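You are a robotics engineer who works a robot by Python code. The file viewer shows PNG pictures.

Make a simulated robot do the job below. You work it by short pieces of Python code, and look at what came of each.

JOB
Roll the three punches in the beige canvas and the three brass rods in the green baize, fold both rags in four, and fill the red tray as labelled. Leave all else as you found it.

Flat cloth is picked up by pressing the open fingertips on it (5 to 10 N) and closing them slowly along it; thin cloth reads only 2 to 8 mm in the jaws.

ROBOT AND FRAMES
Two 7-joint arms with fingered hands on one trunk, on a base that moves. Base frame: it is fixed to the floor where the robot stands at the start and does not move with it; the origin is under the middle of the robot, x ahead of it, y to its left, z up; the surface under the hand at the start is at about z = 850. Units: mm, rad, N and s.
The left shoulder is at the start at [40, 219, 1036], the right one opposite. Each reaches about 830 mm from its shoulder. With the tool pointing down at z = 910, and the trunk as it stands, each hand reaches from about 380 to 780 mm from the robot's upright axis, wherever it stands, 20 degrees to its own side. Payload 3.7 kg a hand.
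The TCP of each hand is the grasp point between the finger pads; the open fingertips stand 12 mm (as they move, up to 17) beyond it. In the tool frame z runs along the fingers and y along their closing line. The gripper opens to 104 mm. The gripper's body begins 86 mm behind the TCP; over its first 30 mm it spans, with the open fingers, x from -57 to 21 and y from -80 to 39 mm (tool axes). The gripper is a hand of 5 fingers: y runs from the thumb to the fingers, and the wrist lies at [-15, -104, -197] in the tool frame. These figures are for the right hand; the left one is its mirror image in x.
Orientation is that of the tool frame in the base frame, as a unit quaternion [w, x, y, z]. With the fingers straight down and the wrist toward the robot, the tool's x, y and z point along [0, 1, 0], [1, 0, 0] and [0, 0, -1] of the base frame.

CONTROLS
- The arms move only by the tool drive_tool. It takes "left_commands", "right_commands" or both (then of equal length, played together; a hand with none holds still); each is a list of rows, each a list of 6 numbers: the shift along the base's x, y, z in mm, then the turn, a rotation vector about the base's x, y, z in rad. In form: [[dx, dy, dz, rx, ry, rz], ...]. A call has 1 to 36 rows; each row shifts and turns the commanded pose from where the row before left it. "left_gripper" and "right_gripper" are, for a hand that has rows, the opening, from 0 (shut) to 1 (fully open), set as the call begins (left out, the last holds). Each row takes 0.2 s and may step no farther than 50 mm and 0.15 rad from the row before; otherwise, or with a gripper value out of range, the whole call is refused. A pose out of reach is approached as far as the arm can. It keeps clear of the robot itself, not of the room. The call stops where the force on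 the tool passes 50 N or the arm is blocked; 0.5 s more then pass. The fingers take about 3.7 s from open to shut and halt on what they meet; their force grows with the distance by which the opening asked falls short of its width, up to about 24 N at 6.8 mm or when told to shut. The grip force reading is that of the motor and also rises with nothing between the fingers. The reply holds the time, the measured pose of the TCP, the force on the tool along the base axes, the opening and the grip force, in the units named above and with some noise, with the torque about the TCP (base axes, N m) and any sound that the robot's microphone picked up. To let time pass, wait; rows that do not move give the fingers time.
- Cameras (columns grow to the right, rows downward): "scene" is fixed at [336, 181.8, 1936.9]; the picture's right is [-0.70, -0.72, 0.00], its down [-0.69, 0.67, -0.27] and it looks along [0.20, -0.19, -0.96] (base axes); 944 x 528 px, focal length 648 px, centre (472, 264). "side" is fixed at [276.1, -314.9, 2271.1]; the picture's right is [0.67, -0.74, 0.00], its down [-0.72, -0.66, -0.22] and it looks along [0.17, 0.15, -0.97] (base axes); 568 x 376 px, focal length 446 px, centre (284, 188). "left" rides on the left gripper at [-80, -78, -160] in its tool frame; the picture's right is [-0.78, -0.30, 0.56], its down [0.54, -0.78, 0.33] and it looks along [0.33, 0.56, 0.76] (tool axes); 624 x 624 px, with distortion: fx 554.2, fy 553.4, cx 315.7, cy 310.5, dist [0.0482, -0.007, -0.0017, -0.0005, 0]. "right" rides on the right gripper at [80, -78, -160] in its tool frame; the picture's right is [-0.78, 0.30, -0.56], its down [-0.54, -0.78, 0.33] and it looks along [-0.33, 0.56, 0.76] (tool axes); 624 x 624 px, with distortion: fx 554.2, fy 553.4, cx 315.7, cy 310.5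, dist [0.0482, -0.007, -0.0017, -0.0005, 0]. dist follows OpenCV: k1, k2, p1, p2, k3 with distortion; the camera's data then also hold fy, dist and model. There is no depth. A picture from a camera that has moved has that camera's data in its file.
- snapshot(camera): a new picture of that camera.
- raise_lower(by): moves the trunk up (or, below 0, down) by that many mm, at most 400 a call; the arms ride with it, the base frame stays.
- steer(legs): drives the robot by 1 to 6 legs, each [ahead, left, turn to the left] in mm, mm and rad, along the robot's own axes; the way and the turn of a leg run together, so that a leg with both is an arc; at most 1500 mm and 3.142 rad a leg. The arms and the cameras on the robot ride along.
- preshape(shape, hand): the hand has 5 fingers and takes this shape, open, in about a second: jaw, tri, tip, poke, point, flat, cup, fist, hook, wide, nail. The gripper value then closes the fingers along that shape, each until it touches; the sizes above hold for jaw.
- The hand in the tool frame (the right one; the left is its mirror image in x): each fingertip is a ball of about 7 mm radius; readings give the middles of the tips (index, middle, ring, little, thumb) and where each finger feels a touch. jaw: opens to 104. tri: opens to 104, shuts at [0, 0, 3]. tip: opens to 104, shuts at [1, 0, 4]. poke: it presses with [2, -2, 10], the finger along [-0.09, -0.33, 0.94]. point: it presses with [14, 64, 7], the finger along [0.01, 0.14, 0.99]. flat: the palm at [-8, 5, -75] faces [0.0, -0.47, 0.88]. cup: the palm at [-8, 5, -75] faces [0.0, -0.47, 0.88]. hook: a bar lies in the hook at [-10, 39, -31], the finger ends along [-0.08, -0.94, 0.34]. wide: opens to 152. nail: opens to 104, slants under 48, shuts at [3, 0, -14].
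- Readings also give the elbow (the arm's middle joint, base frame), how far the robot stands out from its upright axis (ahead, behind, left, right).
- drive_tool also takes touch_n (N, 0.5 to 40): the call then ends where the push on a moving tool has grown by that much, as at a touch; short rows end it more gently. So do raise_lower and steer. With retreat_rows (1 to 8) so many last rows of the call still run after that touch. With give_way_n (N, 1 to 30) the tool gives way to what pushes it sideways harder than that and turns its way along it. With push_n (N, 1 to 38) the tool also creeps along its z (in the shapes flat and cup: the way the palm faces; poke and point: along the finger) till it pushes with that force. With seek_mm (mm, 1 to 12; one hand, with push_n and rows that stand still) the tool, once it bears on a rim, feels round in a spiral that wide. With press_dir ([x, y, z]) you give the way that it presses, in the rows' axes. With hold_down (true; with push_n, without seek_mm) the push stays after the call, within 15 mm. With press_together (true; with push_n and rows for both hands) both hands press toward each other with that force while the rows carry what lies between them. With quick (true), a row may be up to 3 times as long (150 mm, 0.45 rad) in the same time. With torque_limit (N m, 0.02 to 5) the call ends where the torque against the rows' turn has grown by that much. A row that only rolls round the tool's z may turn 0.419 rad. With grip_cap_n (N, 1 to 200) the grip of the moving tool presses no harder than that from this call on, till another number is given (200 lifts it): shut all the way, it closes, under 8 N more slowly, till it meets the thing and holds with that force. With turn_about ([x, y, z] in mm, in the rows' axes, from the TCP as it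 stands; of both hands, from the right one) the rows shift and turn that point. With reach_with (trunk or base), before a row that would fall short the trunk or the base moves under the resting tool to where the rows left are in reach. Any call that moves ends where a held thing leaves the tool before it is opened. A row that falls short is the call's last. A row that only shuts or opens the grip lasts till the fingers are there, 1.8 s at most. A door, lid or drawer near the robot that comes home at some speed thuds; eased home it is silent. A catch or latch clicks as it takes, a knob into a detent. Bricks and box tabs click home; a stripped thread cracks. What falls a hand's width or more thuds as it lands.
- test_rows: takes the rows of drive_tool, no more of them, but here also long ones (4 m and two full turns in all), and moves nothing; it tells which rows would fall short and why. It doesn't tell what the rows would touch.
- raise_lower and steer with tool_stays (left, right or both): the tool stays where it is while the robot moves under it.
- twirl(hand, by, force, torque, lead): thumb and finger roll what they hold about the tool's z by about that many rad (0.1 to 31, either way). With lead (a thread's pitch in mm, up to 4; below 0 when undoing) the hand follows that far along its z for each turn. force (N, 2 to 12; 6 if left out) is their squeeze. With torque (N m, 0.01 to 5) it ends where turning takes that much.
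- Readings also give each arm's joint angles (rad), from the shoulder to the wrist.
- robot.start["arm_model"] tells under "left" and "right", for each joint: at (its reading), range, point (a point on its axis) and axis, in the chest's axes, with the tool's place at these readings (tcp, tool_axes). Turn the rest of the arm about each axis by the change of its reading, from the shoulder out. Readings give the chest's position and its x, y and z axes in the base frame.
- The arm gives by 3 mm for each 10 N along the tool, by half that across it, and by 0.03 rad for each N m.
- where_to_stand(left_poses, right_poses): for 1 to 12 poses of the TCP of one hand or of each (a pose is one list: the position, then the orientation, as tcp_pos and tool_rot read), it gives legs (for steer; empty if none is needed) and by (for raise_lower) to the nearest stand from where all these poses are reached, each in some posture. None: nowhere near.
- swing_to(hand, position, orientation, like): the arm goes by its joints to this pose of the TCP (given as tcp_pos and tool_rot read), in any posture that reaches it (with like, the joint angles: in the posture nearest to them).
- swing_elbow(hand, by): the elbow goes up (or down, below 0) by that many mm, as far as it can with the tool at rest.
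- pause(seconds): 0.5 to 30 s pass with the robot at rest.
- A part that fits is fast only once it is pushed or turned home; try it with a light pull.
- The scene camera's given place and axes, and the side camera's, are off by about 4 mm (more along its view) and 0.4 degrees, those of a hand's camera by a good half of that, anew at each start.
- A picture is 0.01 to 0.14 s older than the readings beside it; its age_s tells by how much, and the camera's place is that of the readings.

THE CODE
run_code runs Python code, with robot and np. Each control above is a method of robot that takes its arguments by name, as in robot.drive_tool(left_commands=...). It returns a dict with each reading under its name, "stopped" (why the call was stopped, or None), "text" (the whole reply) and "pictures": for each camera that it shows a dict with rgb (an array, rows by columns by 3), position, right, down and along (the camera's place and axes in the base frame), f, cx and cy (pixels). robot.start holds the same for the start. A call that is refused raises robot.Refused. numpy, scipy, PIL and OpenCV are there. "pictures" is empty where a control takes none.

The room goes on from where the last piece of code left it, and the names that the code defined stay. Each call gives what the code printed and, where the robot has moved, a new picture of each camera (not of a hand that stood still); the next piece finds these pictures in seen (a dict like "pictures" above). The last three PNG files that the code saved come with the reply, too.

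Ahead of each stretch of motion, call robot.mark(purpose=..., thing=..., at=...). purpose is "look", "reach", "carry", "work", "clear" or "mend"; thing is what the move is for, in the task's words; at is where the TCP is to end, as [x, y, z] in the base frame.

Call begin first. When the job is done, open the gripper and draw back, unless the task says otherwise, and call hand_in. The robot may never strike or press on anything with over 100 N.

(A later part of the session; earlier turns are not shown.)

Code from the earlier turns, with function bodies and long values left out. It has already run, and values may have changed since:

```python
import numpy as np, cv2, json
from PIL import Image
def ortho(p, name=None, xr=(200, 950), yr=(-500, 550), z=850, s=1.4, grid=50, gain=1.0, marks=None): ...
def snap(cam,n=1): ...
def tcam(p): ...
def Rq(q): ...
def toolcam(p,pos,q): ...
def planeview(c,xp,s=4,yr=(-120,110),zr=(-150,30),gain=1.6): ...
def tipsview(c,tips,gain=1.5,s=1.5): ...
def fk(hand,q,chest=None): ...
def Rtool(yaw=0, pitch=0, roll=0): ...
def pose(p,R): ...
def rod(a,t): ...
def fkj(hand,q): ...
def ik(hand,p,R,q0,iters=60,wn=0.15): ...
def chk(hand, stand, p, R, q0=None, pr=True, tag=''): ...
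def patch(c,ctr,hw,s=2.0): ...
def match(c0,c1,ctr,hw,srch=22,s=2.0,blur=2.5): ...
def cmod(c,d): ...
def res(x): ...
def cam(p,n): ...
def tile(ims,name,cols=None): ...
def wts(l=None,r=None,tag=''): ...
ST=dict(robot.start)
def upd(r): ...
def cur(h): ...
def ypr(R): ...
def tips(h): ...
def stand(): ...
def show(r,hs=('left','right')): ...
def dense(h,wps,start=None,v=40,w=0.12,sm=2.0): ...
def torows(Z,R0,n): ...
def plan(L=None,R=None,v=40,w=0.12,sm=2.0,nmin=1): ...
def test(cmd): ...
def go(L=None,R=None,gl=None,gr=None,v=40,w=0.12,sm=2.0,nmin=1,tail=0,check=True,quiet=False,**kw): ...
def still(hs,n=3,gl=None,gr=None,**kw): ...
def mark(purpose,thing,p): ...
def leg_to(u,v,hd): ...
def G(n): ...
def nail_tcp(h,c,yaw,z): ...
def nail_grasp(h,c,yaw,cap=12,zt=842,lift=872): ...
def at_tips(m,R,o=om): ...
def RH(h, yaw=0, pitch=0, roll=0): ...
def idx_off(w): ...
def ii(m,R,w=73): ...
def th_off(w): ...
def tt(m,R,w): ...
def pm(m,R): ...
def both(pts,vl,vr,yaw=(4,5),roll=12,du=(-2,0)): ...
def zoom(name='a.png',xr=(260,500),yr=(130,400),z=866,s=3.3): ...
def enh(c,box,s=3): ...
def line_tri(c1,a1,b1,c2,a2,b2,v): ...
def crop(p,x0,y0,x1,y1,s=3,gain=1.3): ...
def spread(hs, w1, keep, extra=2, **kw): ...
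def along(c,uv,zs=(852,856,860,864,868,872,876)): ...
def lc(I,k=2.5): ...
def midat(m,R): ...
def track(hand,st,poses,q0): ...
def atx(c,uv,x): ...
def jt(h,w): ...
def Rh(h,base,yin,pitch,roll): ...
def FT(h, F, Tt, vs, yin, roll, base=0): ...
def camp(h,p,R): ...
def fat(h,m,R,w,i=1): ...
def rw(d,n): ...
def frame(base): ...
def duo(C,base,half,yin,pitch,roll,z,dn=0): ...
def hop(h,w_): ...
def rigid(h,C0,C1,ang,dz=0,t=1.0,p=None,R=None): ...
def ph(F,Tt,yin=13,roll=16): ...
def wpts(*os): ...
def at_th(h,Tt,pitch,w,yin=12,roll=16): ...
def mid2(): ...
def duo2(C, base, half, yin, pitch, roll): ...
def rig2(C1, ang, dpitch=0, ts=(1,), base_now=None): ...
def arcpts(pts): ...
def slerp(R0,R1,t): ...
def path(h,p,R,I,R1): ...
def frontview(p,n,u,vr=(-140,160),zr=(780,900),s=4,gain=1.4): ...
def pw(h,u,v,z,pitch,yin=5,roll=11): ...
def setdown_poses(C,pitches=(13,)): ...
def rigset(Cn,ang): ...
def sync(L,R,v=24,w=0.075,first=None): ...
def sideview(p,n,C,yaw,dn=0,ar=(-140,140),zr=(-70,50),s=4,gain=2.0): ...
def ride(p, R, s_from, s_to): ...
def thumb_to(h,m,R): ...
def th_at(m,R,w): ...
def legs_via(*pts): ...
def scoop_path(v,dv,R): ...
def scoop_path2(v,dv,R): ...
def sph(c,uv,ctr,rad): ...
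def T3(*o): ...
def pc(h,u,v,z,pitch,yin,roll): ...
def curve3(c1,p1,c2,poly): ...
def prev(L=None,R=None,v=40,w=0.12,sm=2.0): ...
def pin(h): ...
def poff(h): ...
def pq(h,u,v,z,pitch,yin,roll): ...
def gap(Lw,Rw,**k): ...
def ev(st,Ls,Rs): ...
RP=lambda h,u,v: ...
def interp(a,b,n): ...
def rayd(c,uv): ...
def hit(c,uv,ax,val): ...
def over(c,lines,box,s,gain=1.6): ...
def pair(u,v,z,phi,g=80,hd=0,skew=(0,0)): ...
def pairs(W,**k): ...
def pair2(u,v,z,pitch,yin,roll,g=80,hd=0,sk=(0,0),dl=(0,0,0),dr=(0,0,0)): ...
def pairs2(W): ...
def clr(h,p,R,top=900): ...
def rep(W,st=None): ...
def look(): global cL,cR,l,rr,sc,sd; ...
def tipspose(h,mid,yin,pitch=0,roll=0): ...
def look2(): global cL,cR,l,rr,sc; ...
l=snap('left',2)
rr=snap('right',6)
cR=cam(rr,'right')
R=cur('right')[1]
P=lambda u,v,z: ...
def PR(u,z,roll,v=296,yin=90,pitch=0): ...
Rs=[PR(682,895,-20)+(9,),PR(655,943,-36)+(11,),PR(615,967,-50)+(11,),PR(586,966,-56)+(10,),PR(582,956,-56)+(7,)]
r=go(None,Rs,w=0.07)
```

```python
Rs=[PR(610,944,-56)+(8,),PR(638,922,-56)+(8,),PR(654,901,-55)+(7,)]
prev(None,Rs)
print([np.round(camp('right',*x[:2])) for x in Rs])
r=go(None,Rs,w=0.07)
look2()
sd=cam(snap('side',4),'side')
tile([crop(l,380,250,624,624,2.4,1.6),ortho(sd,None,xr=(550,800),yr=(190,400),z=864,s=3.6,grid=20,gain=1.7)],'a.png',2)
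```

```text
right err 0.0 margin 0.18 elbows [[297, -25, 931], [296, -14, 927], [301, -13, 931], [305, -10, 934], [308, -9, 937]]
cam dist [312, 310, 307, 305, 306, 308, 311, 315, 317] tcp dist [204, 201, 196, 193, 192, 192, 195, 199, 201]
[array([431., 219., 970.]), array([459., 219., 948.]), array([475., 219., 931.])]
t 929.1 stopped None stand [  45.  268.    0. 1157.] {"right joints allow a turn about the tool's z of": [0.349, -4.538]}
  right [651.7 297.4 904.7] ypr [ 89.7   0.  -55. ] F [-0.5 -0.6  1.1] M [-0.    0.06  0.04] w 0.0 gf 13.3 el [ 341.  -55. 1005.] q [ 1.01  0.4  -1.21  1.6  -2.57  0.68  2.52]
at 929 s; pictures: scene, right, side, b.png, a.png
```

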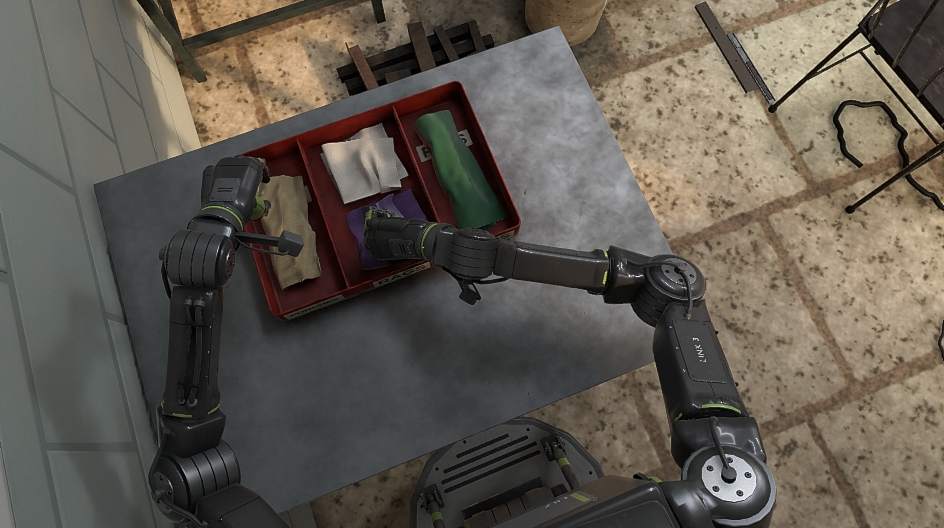

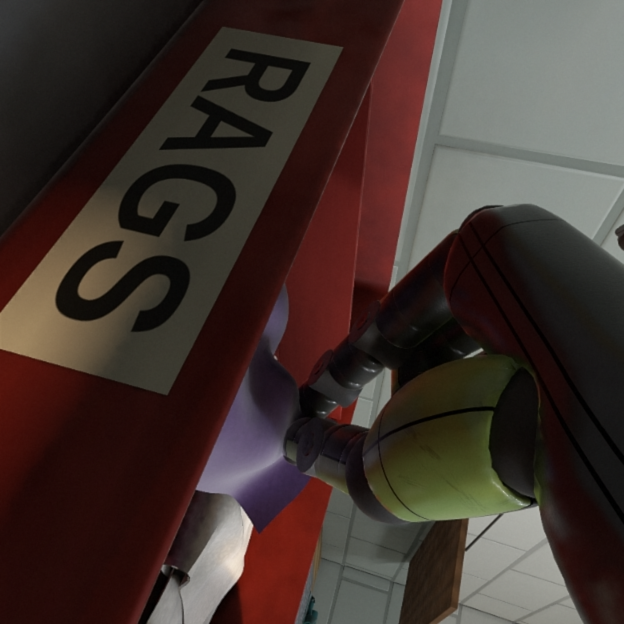

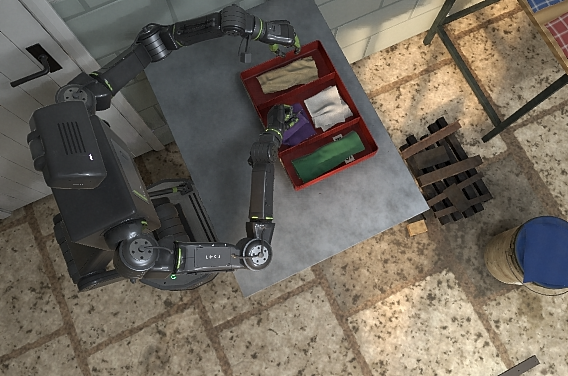

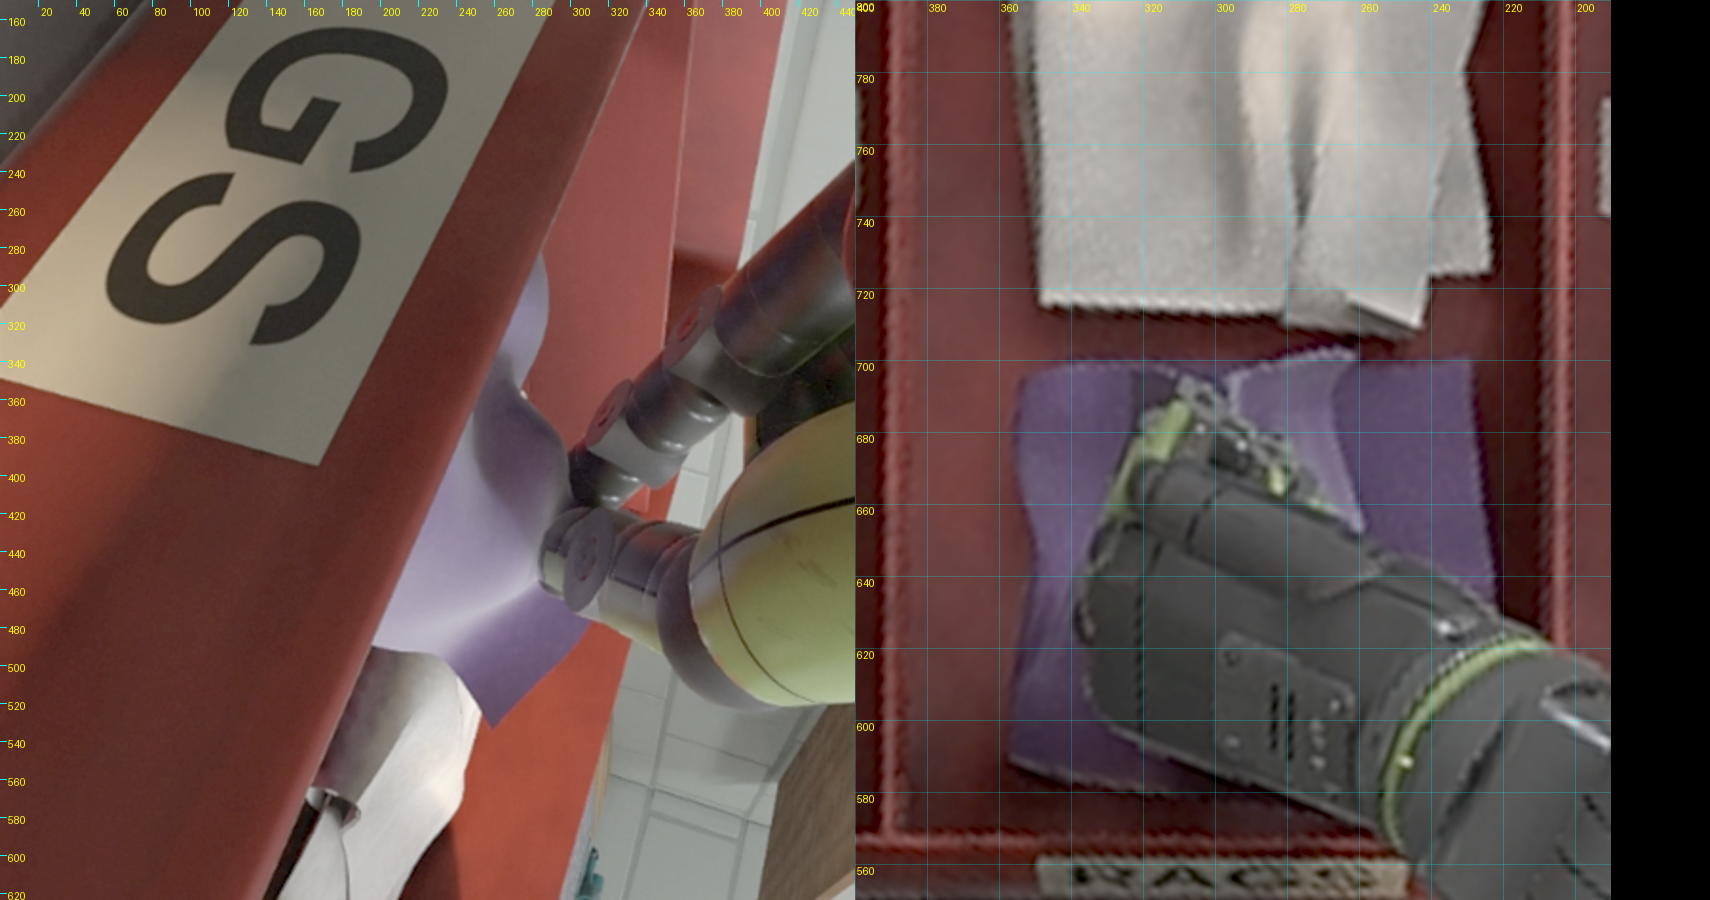

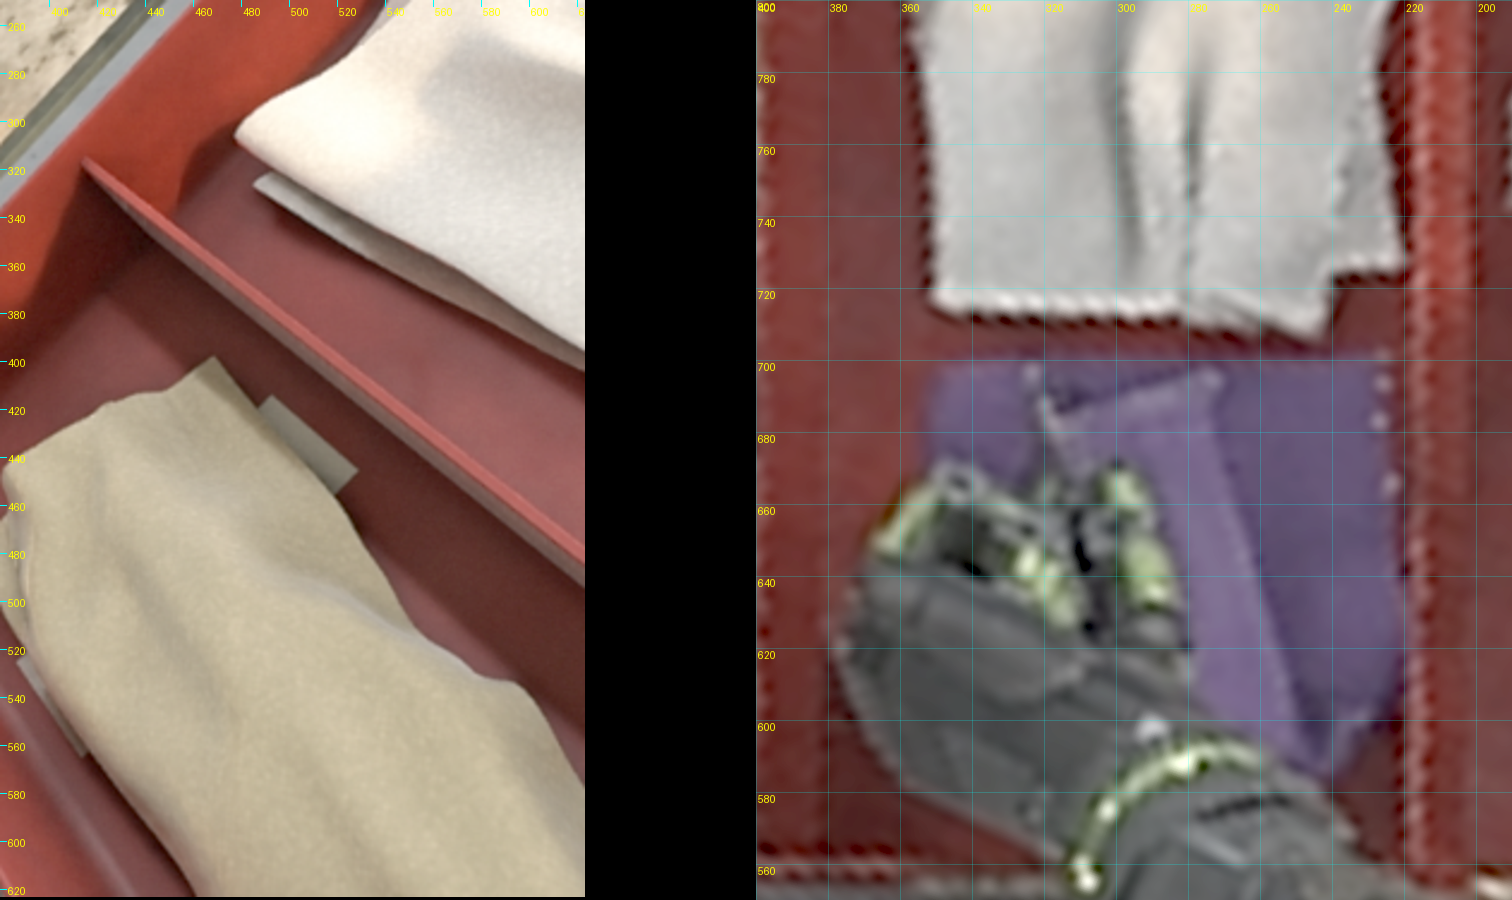

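```python
sc=cam(snap('scene',10),'scene'); sd=cam(snap('side',10),'side')
def enh(c):
    I=ortho(c,None,xr=(560,730),yr=(200,380),z=862,s=5,grid=20,gain=1.0); a=np.array(I).astype(float)
    return Image.fromarray(np.clip((a-35)*2.6,0,255).astype(np.uint8))
tile([enh(sc),enh(sd)],'a.png',2)
qL=np.array(ST['left_joint angles'])
for P in [pc('left',735,345,960,0,75,0),pc('left',740,350,960,-5,85,-15),pc('left',730,370,960,10,70,5),pc('left',740,330,950,0,100,-10)]:
    t=track('left',stand(),[P],qL)[0]; print(round(t[0],1),np.round(t[2]),round(t[1],2),np.round(camp('left',*P)))
```

```text
26.4 [ 403.  486. 1140.] 0.27 [ 638.  398. 1124.]
0.4 [ 402.  458. 1162.] 0.1 [ 615.  404. 1103.]
18.0 [ 401.  515. 1127.] 0.27 [ 633.  446. 1114.]
39.0 [ 402.  452. 1160.] 0.02 [ 648.  424. 1097.]
at 929 s; pictures: a.png
```

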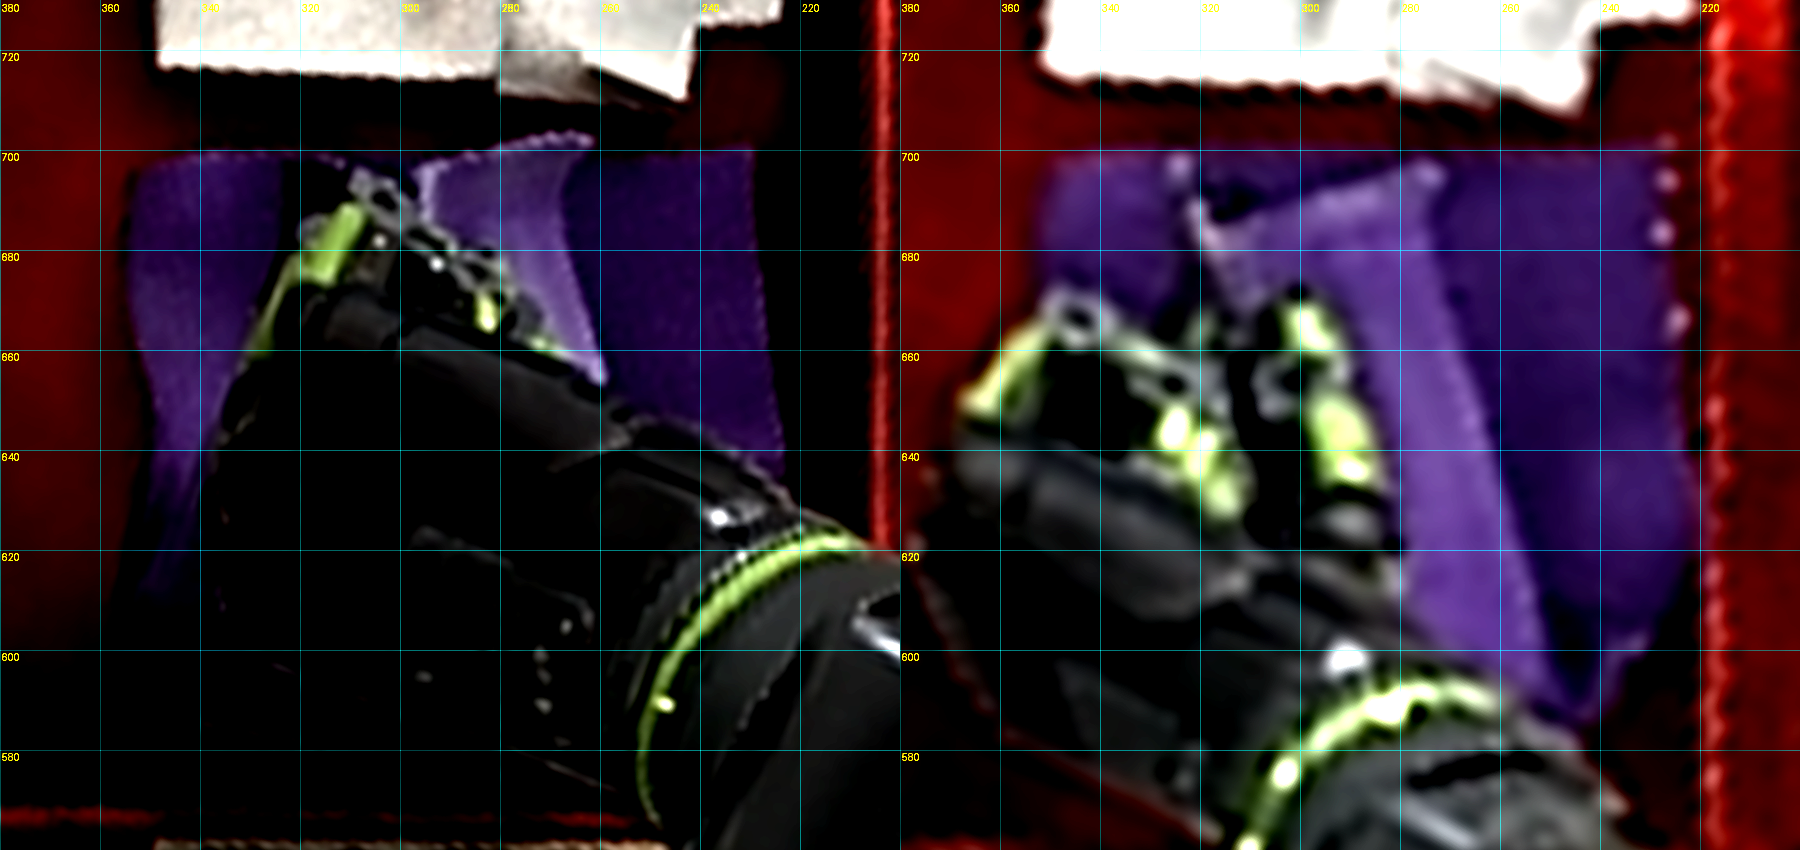

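```python
Rs=[PR(655,903,-28)]
prev(None,Rs)
r=go(None,Rs,w=0.08)
look2()
crop(rr,60,380,380,624,5,2.2).save('a.png')
```

```text
right err 0.0 margin 0.28 elbows [[313, -18, 945], [321, -16, 952], [348, -22, 990], [368, -20, 1025], [376, -18, 1044]]
cam dist [316, 314, 307, 297, 283, 272, 262, 256, 254] tcp dist [201, 200, 200, 200, 200, 199, 199, 199, 199]
t 931.2 stopped None stand [  45.  268.    0. 1158.] {"right joints allow a turn about the tool's z of": [0.698, -1.222]}
  right [654.6 297.3 907.1] ypr [ 90.1  -0.1 -28.3] F [-0.6 -0.2  0.3] M [ 0.01 -0.07 -0.02] w 0.0 gf 13.8 el [ 376.  -24. 1058.] q [ 1.22  0.3  -1.2   1.28 -1.87  0.92  2.27]
at 931 s; pictures: scene, right, side, b.png, a.png
```

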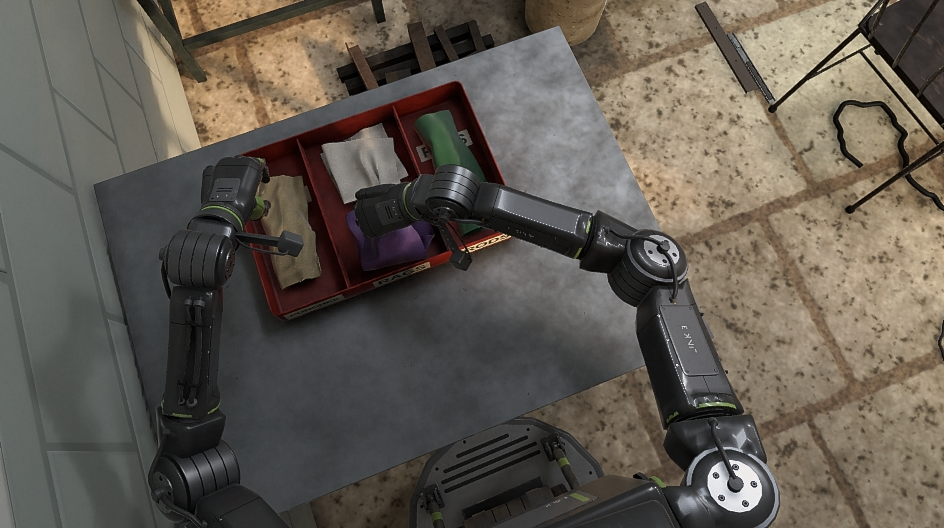

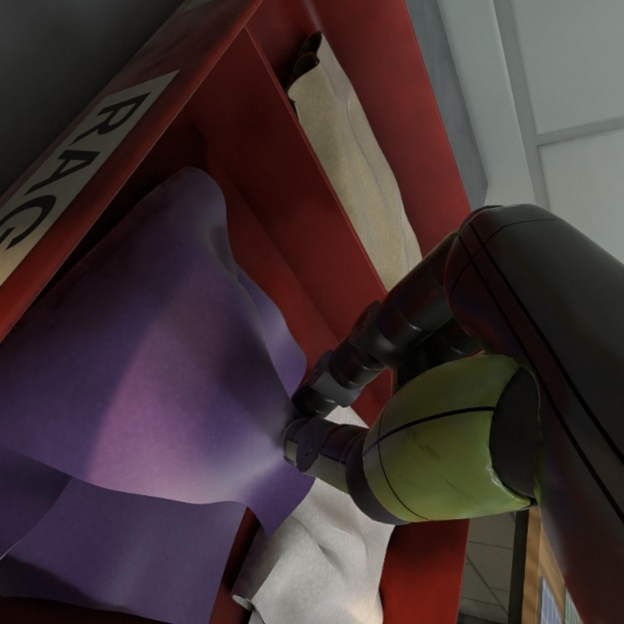

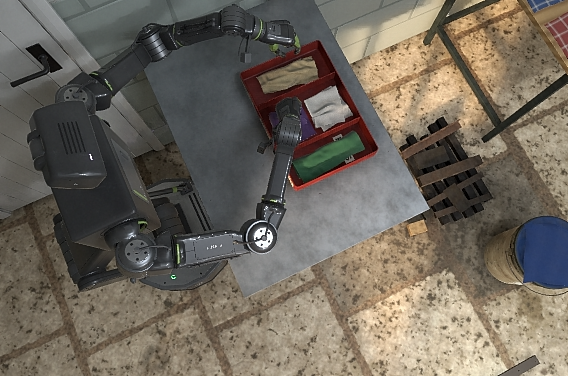

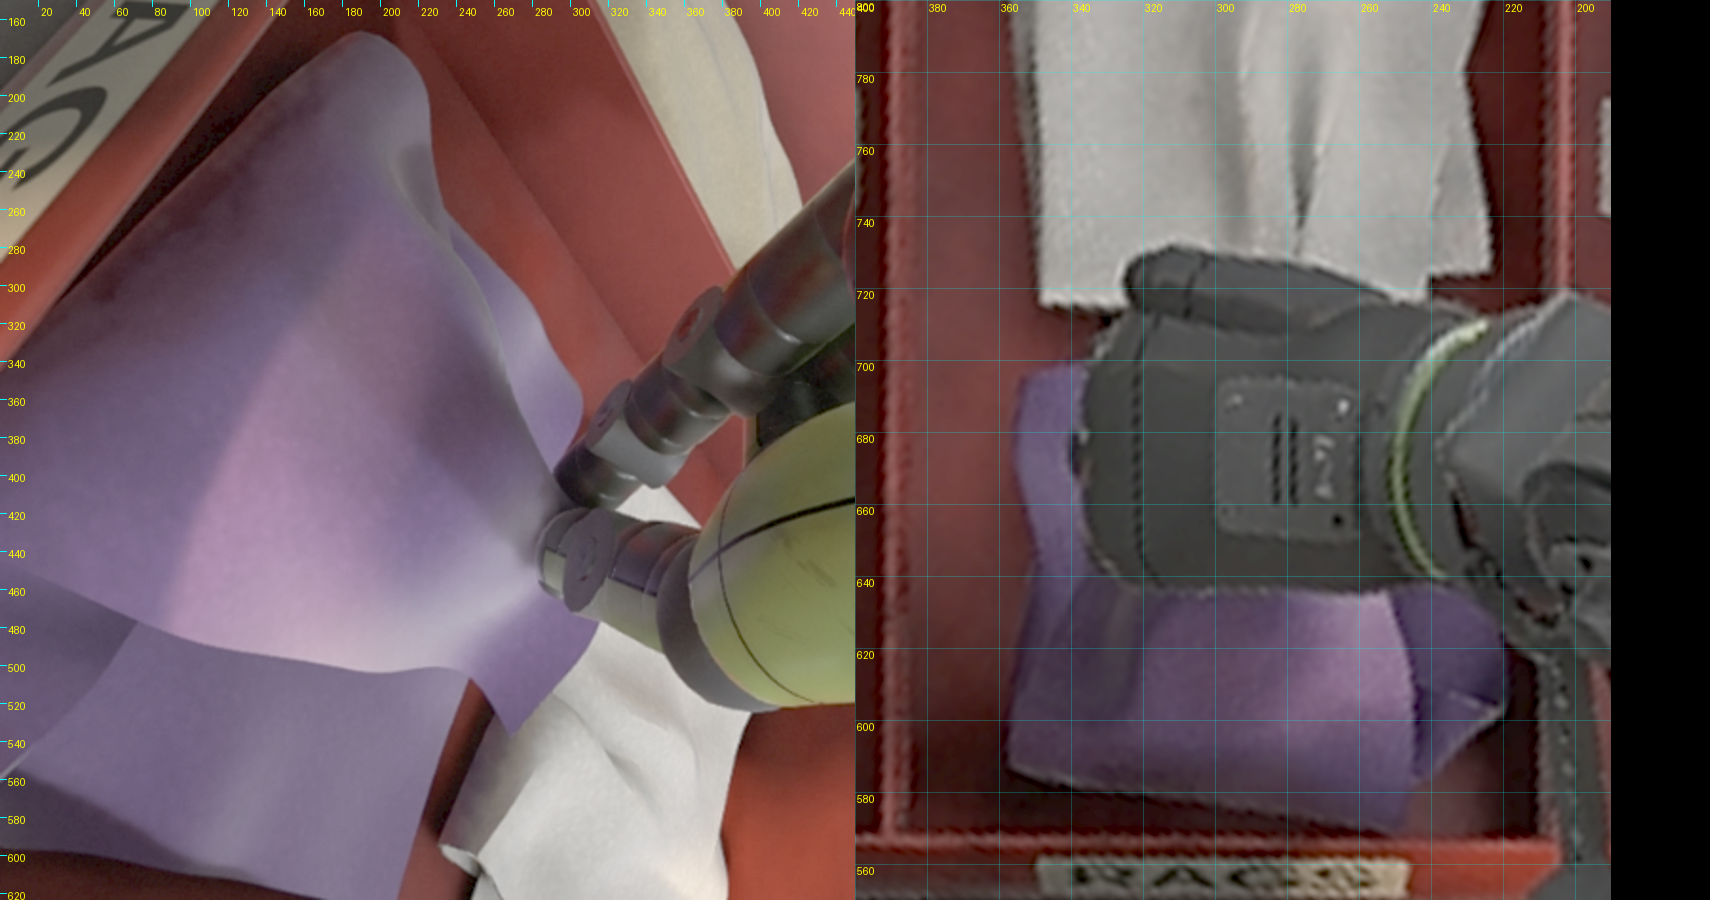

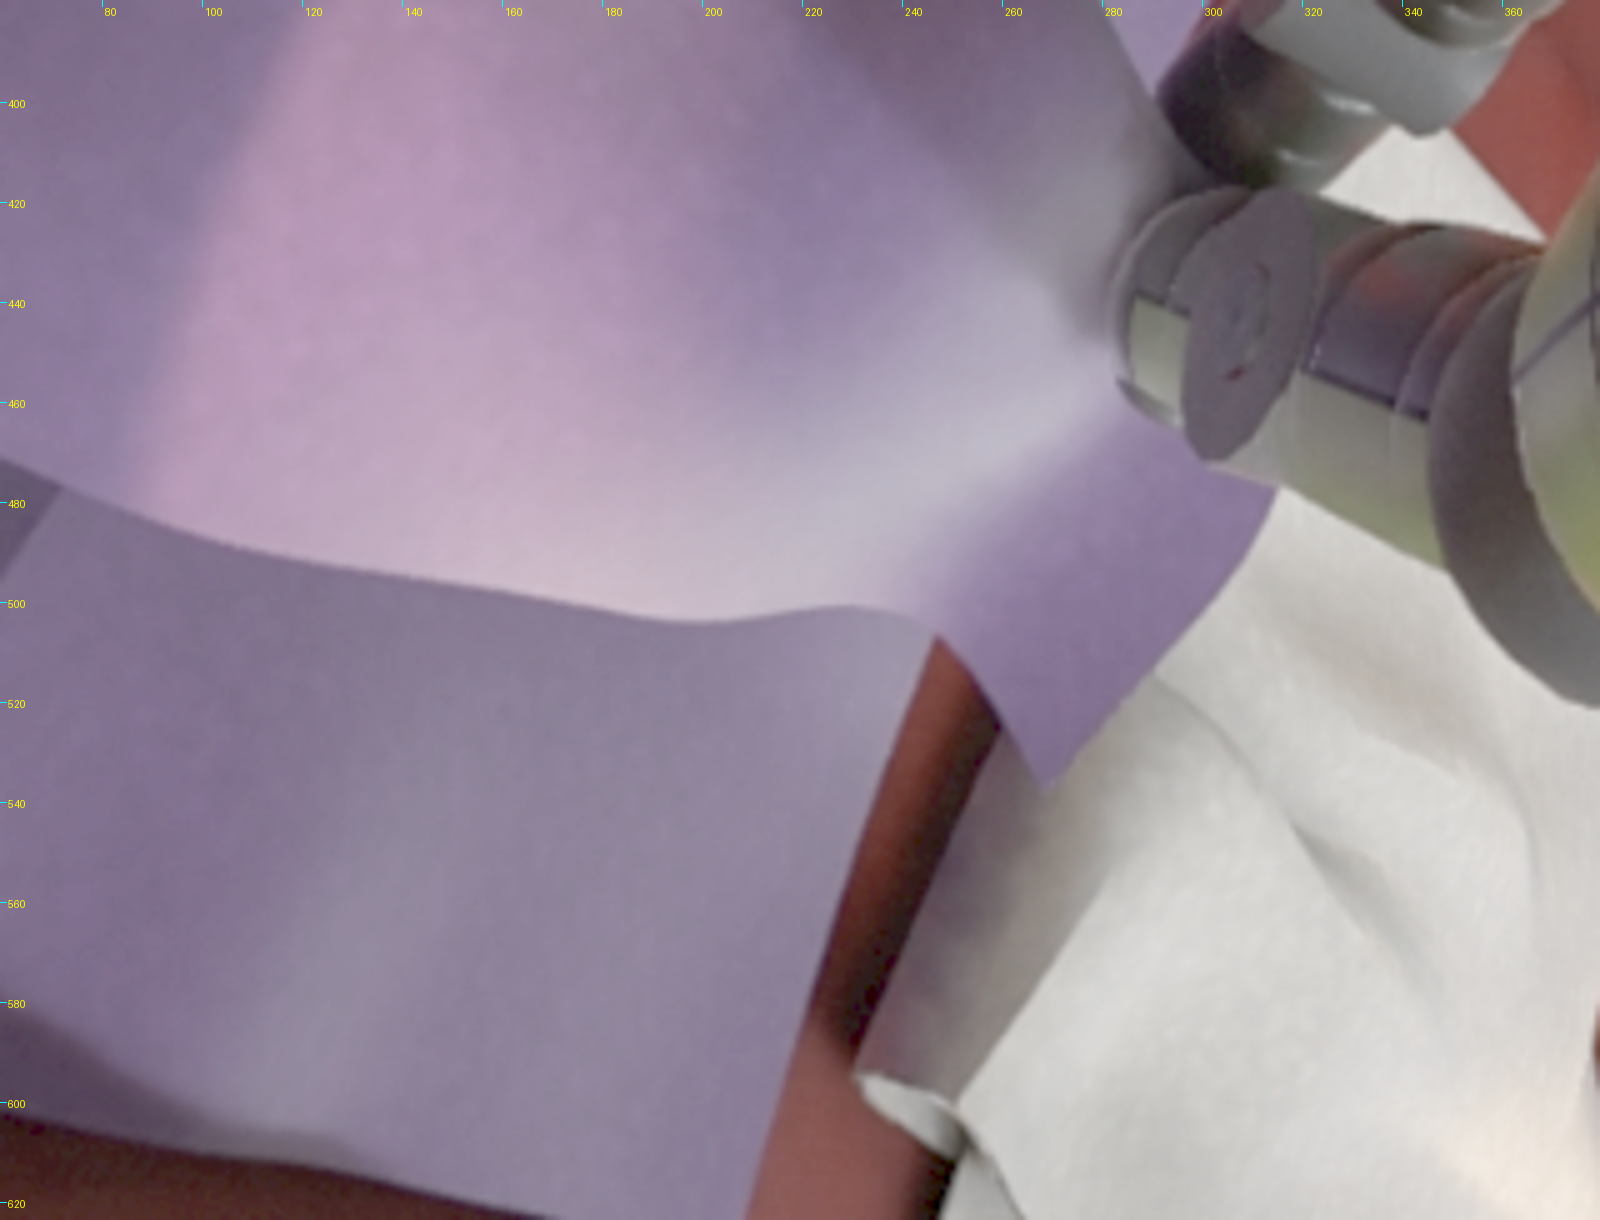

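```python
mark('mend','purple rag',(520,296,930))
for yin in (90,80,70):
    Rs=[PR(635,938,-38)+(11,),PR(590,966,-50,yin=(90+yin)/2)+(12,),PR(548,958,-54,yin=yin)+(11,),PR(520,932,-54,yin=yin)+(9,)]
    try: prev(None,Rs)
    except Exception as e: print(e)
    print(yin,test(plan(None,Rs,40,0.08,2.0,1)),np.round(camp('right',*Rs[-1][:2])))
```

```text
right err 0.0 margin 0.05 elbows [[379, -24, 1057], [363, -36, 1025], [322, -25, 958], [280, -16, 914], [245, -8, 889]]
cam dist [254, 255, 258, 271, 288, 307, 328, 345, 355] tcp dist [198, 193, 185, 187, 195, 210, 228, 243, 253]
90 every row is in reach [341. 221. 965.]
right err 32.9 margin 0.02 elbows [[379, -24, 1057], [363, -36, 1024], [322, -13, 954], [311, -27, 946], [300, -39, 940]]
cam dist [254, 255, 258, 267, 281, 297, 317, 335, 345] tcp dist [198, 193, 185, 187, 194, 210, 227, 243, 252]
80 every row is in reach [330. 253. 965.]
right err 51.4 margin 0.02 elbows [[379, -24, 1057], [362, -35, 1024], [324, -5, 954], [347, -26, 992], [334, -29, 974]]
cam dist [254, 255, 258, 263, 273, 287, 304, 323, 334] tcp dist [198, 193, 185, 186, 194, 209, 227, 242, 252]
70 every row is in reach [326. 286. 965.]
at 931 s; pictures: scene, side
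```

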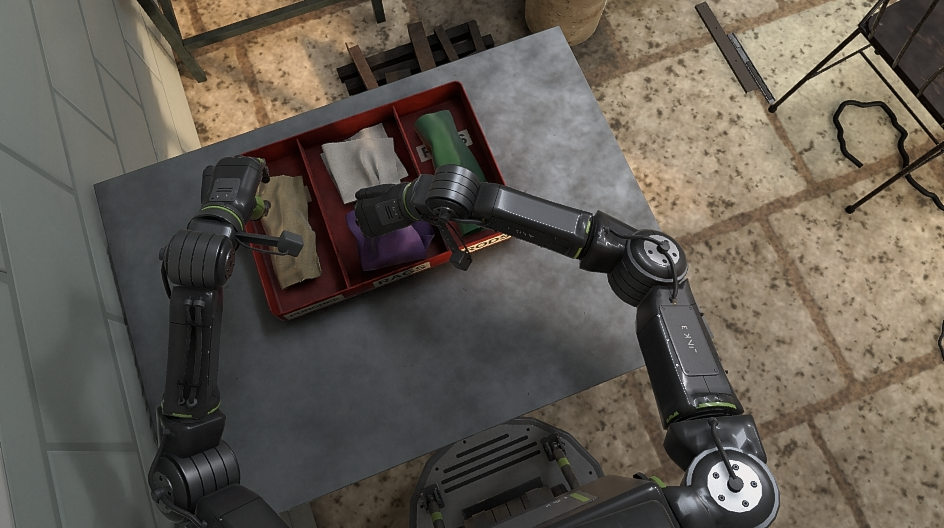

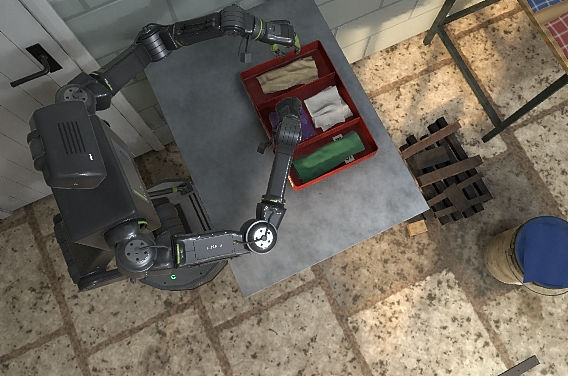

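```python
Rs=[PR(635,938,-34)+(11,),PR(590,966,-40)+(12,),PR(548,958,-42)+(11,),PR(522,934,-42)+(9,)]
prev(None,Rs)
r=go(None,Rs,w=0.08)
def look3(xr=(480,730),yr=(180,400),z=870):
    global rr,cR,sc,sd
    rr=snap('right',2); cR=cam(rr,'right'); sc=cam(snap('scene',6),'scene'); sd=cam(snap('side',6),'side')
    s=min(900/(xr[1]-xr[0]),930/(yr[1]-yr[0]))
    tile([ortho(c,None,xr=xr,yr=yr,z=z,s=s,grid=20,gain=1.9) for c in (sc,sd)],'a.png',2)
look3()
```

```text
right err 0.0 margin 0.29 elbows [[379, -24, 1057], [370, -35, 1040], [346, -29, 990], [316, -22, 950], [292, -20, 926]]
cam dist [254, 252, 250, 256, 266, 282, 301, 317, 326] tcp dist [198, 193, 185, 186, 193, 208, 225, 240, 250]
t 935.2 stopped None stand [  45.  268.    0. 1158.] {"right joints allow a turn about the tool's z of": [0.349, -5.061]}
  right [520.7 298.6 938.8] ypr [ 90.2  -0.  -41.6] F [-0.2 -0.4  0.6] M [-0.01 -0.01  0.01] w 0.0 gf 14.0 el [ 333.  -80. 1012.] q [ 1.01  0.48 -1.16  2.05 -2.46  1.09  2.76]
at 935 s; pictures: scene, right, side, a.png
```

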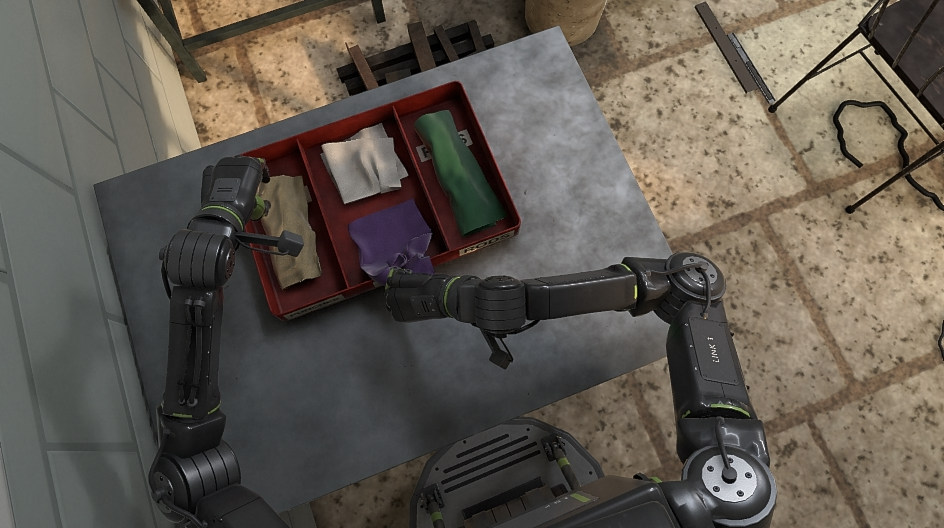

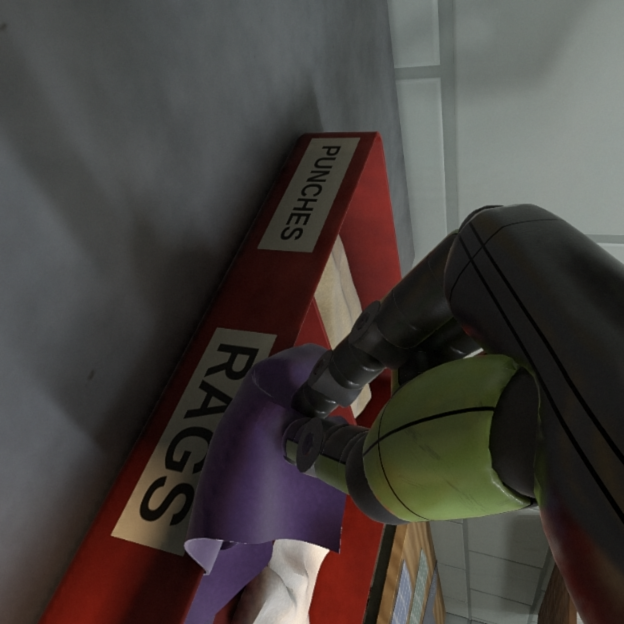

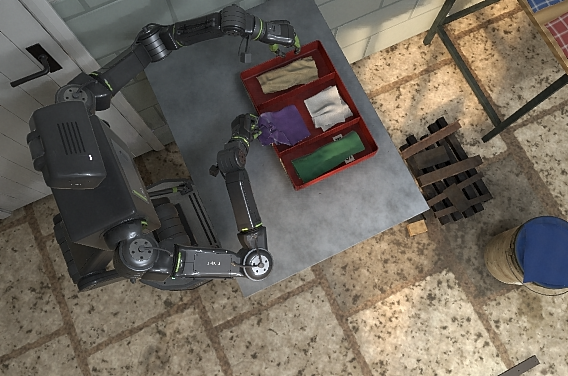

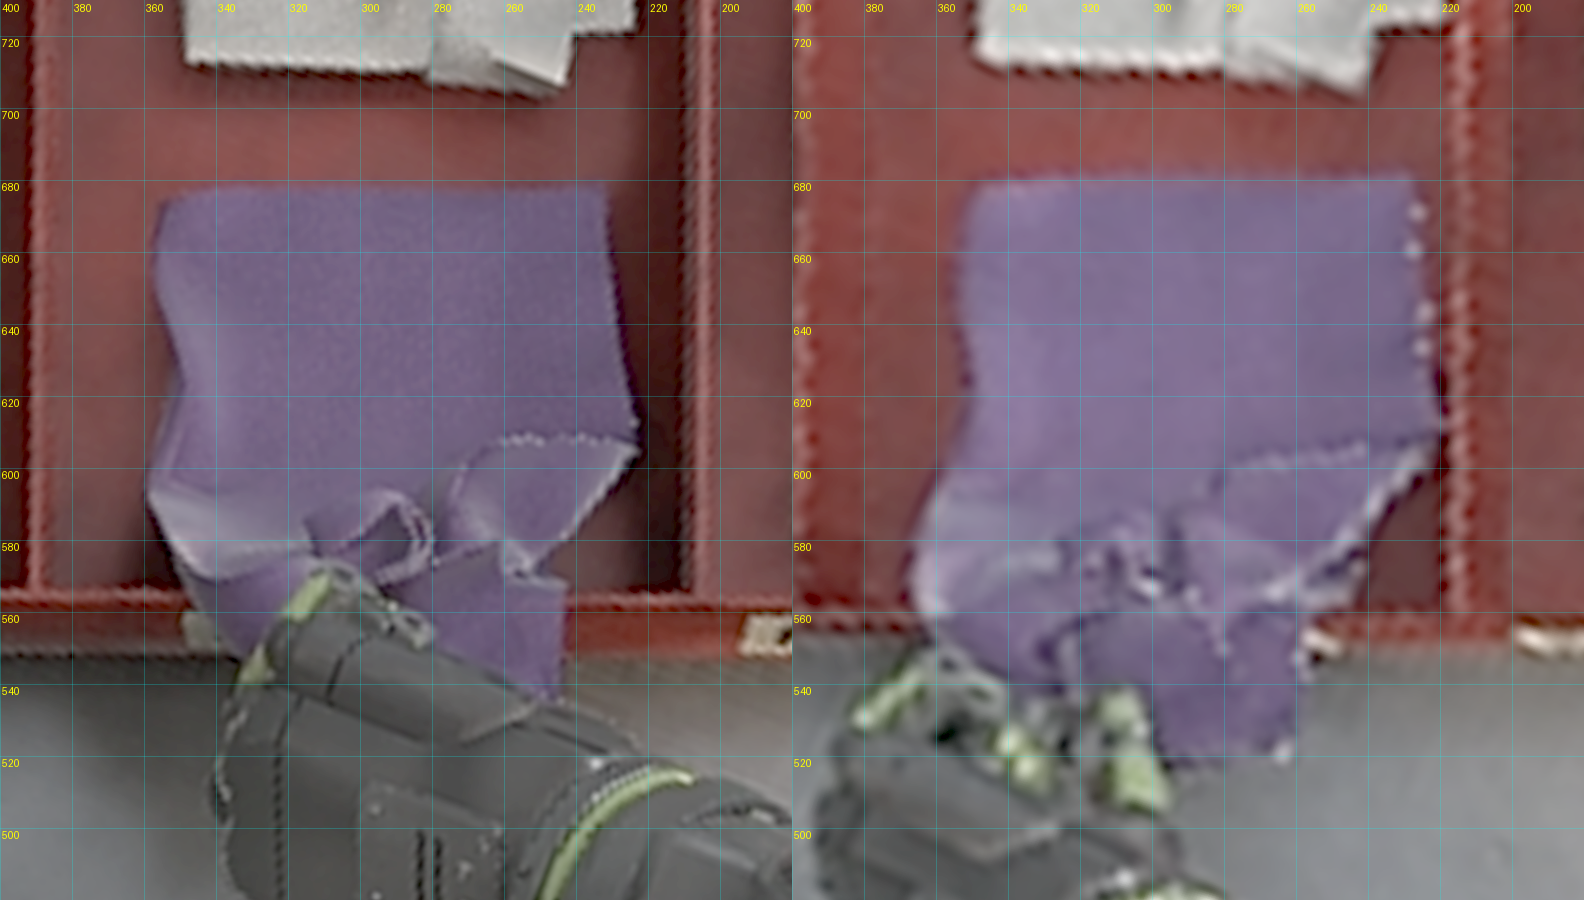

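```python
mark('mend','purple rag',(285,285,880))
legs=legs_via((-110,259,0)); print(legs)
r=upd(robot.steer(legs=legs)); show(r)
look3(xr=(340,640),yr=(170,400),z=880)
```

```text
[[-155.1133215427645, -8.954315024771322, -0.0034630939427411356]]
t 937.2 stopped None stand [-114.  259.    0. 1158.] {}
  left [ 541.4  433.2 1033.6] ypr [-21.8  15.5   0. ] F [-0.1  0.2 -0.7] M [-0.04 -0.05  0.02] w 26.6 gf 0.1 el [ 181.  632. 1054.] q [ 1.13  0.54 -0.68  1.46  0.87 -1.22  0.19]
  right [360.8 288.4 938.6] ypr [ 90.1  -0.1 -41.5] F [-0.4 -0.3  0.3] M [ 0.01 -0.04  0.  ] w 0.0 gf 13.8 el [ 173.  -90. 1011.] q [ 1.01  0.48 -1.16  2.05 -2.46  1.09  2.76]
at 937 s; pictures: scene, right, left, side, a.png
```

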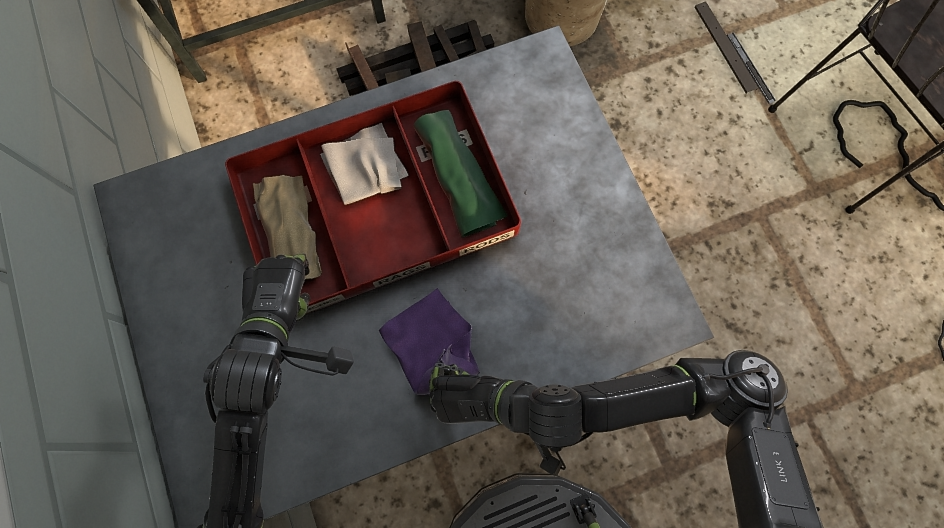

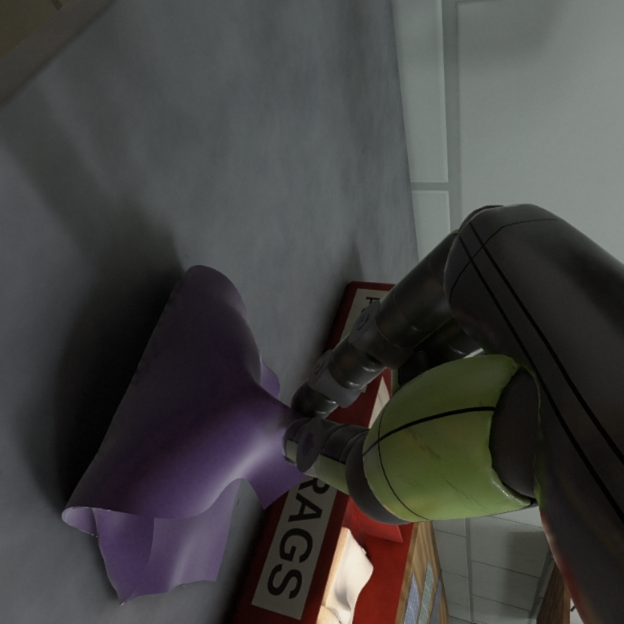

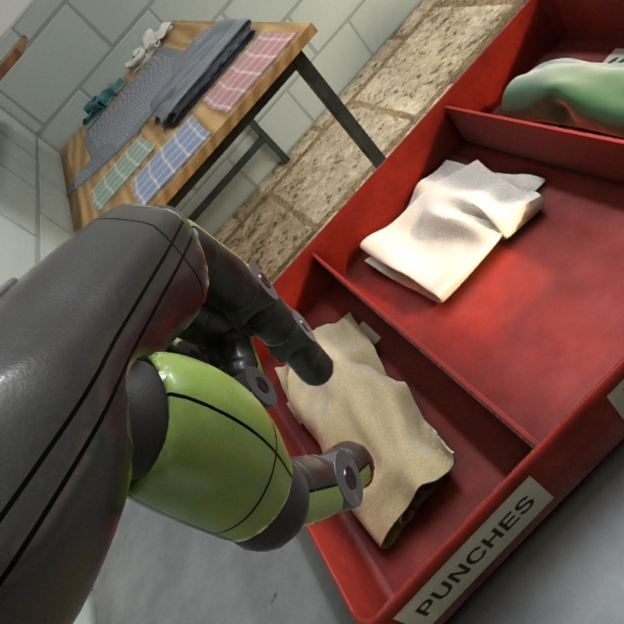

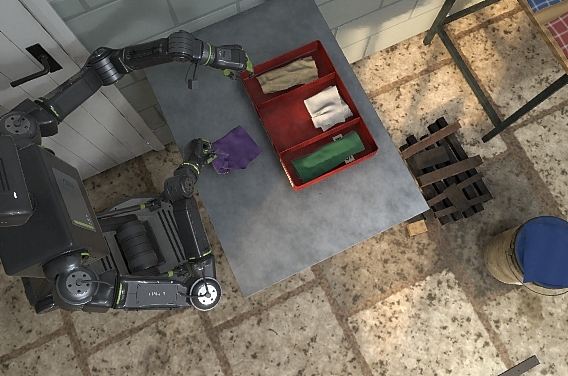

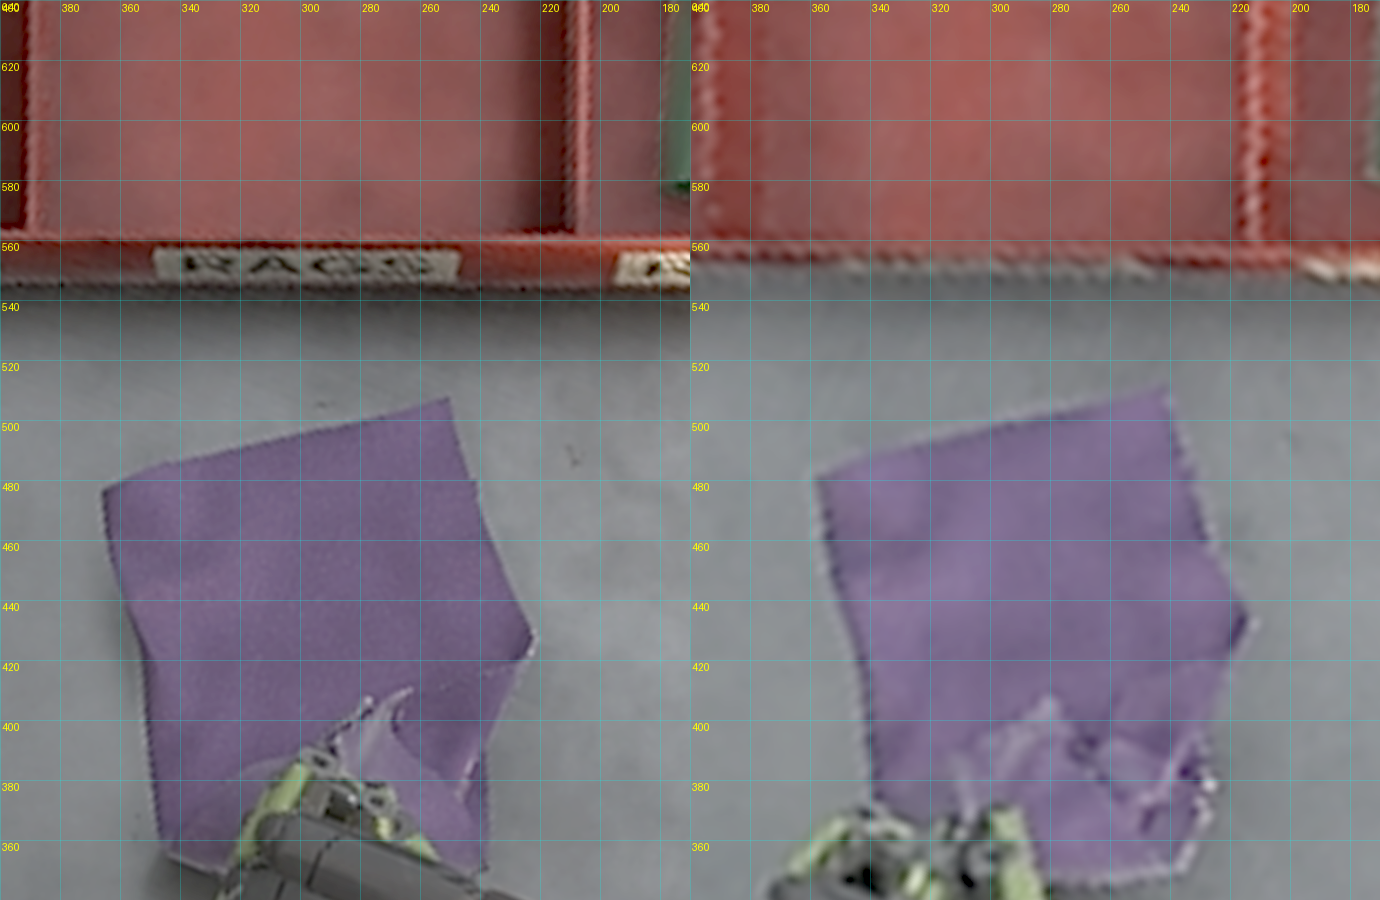

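```python
Rs=[PR(318,922,-42,v=292)+(11,),PR(288,890,-42,v=298)+(10,),PR(272,872,-42,v=302)+(8,)]
prev(None,Rs)
r=go(None,Rs,w=0.08)
look3(xr=(220,540),yr=(170,400),z=856)
```

```text
right err 7.9 margin 0.02 elbows [[138, -36, 932], [118, -26, 912], [90, -21, 892], [58, -17, 874], [46, -22, 870]]
cam dist [325, 330, 344, 358, 371, 385, 397, 408, 413] tcp dist [250, 255, 269, 284, 297, 310, 323, 334, 339]
t 940.4 stopped None stand [-114.  259.    0. 1157.] {"right joints allow a turn about the tool's z of": [0.0, -3.491]}
  right [271.1 303.4 876. ] ypr [ 90.3   0.2 -42.4] F [-0.1 -0.7  0.7] M [0.03 0.   0.05] w 0.0 gf 14.2 el [ 93. -64. 910.] q [ 0.57  0.39 -1.08  2.25 -2.84  1.23  2.69]
at 940 s; pictures: scene, right, side, a.png
```

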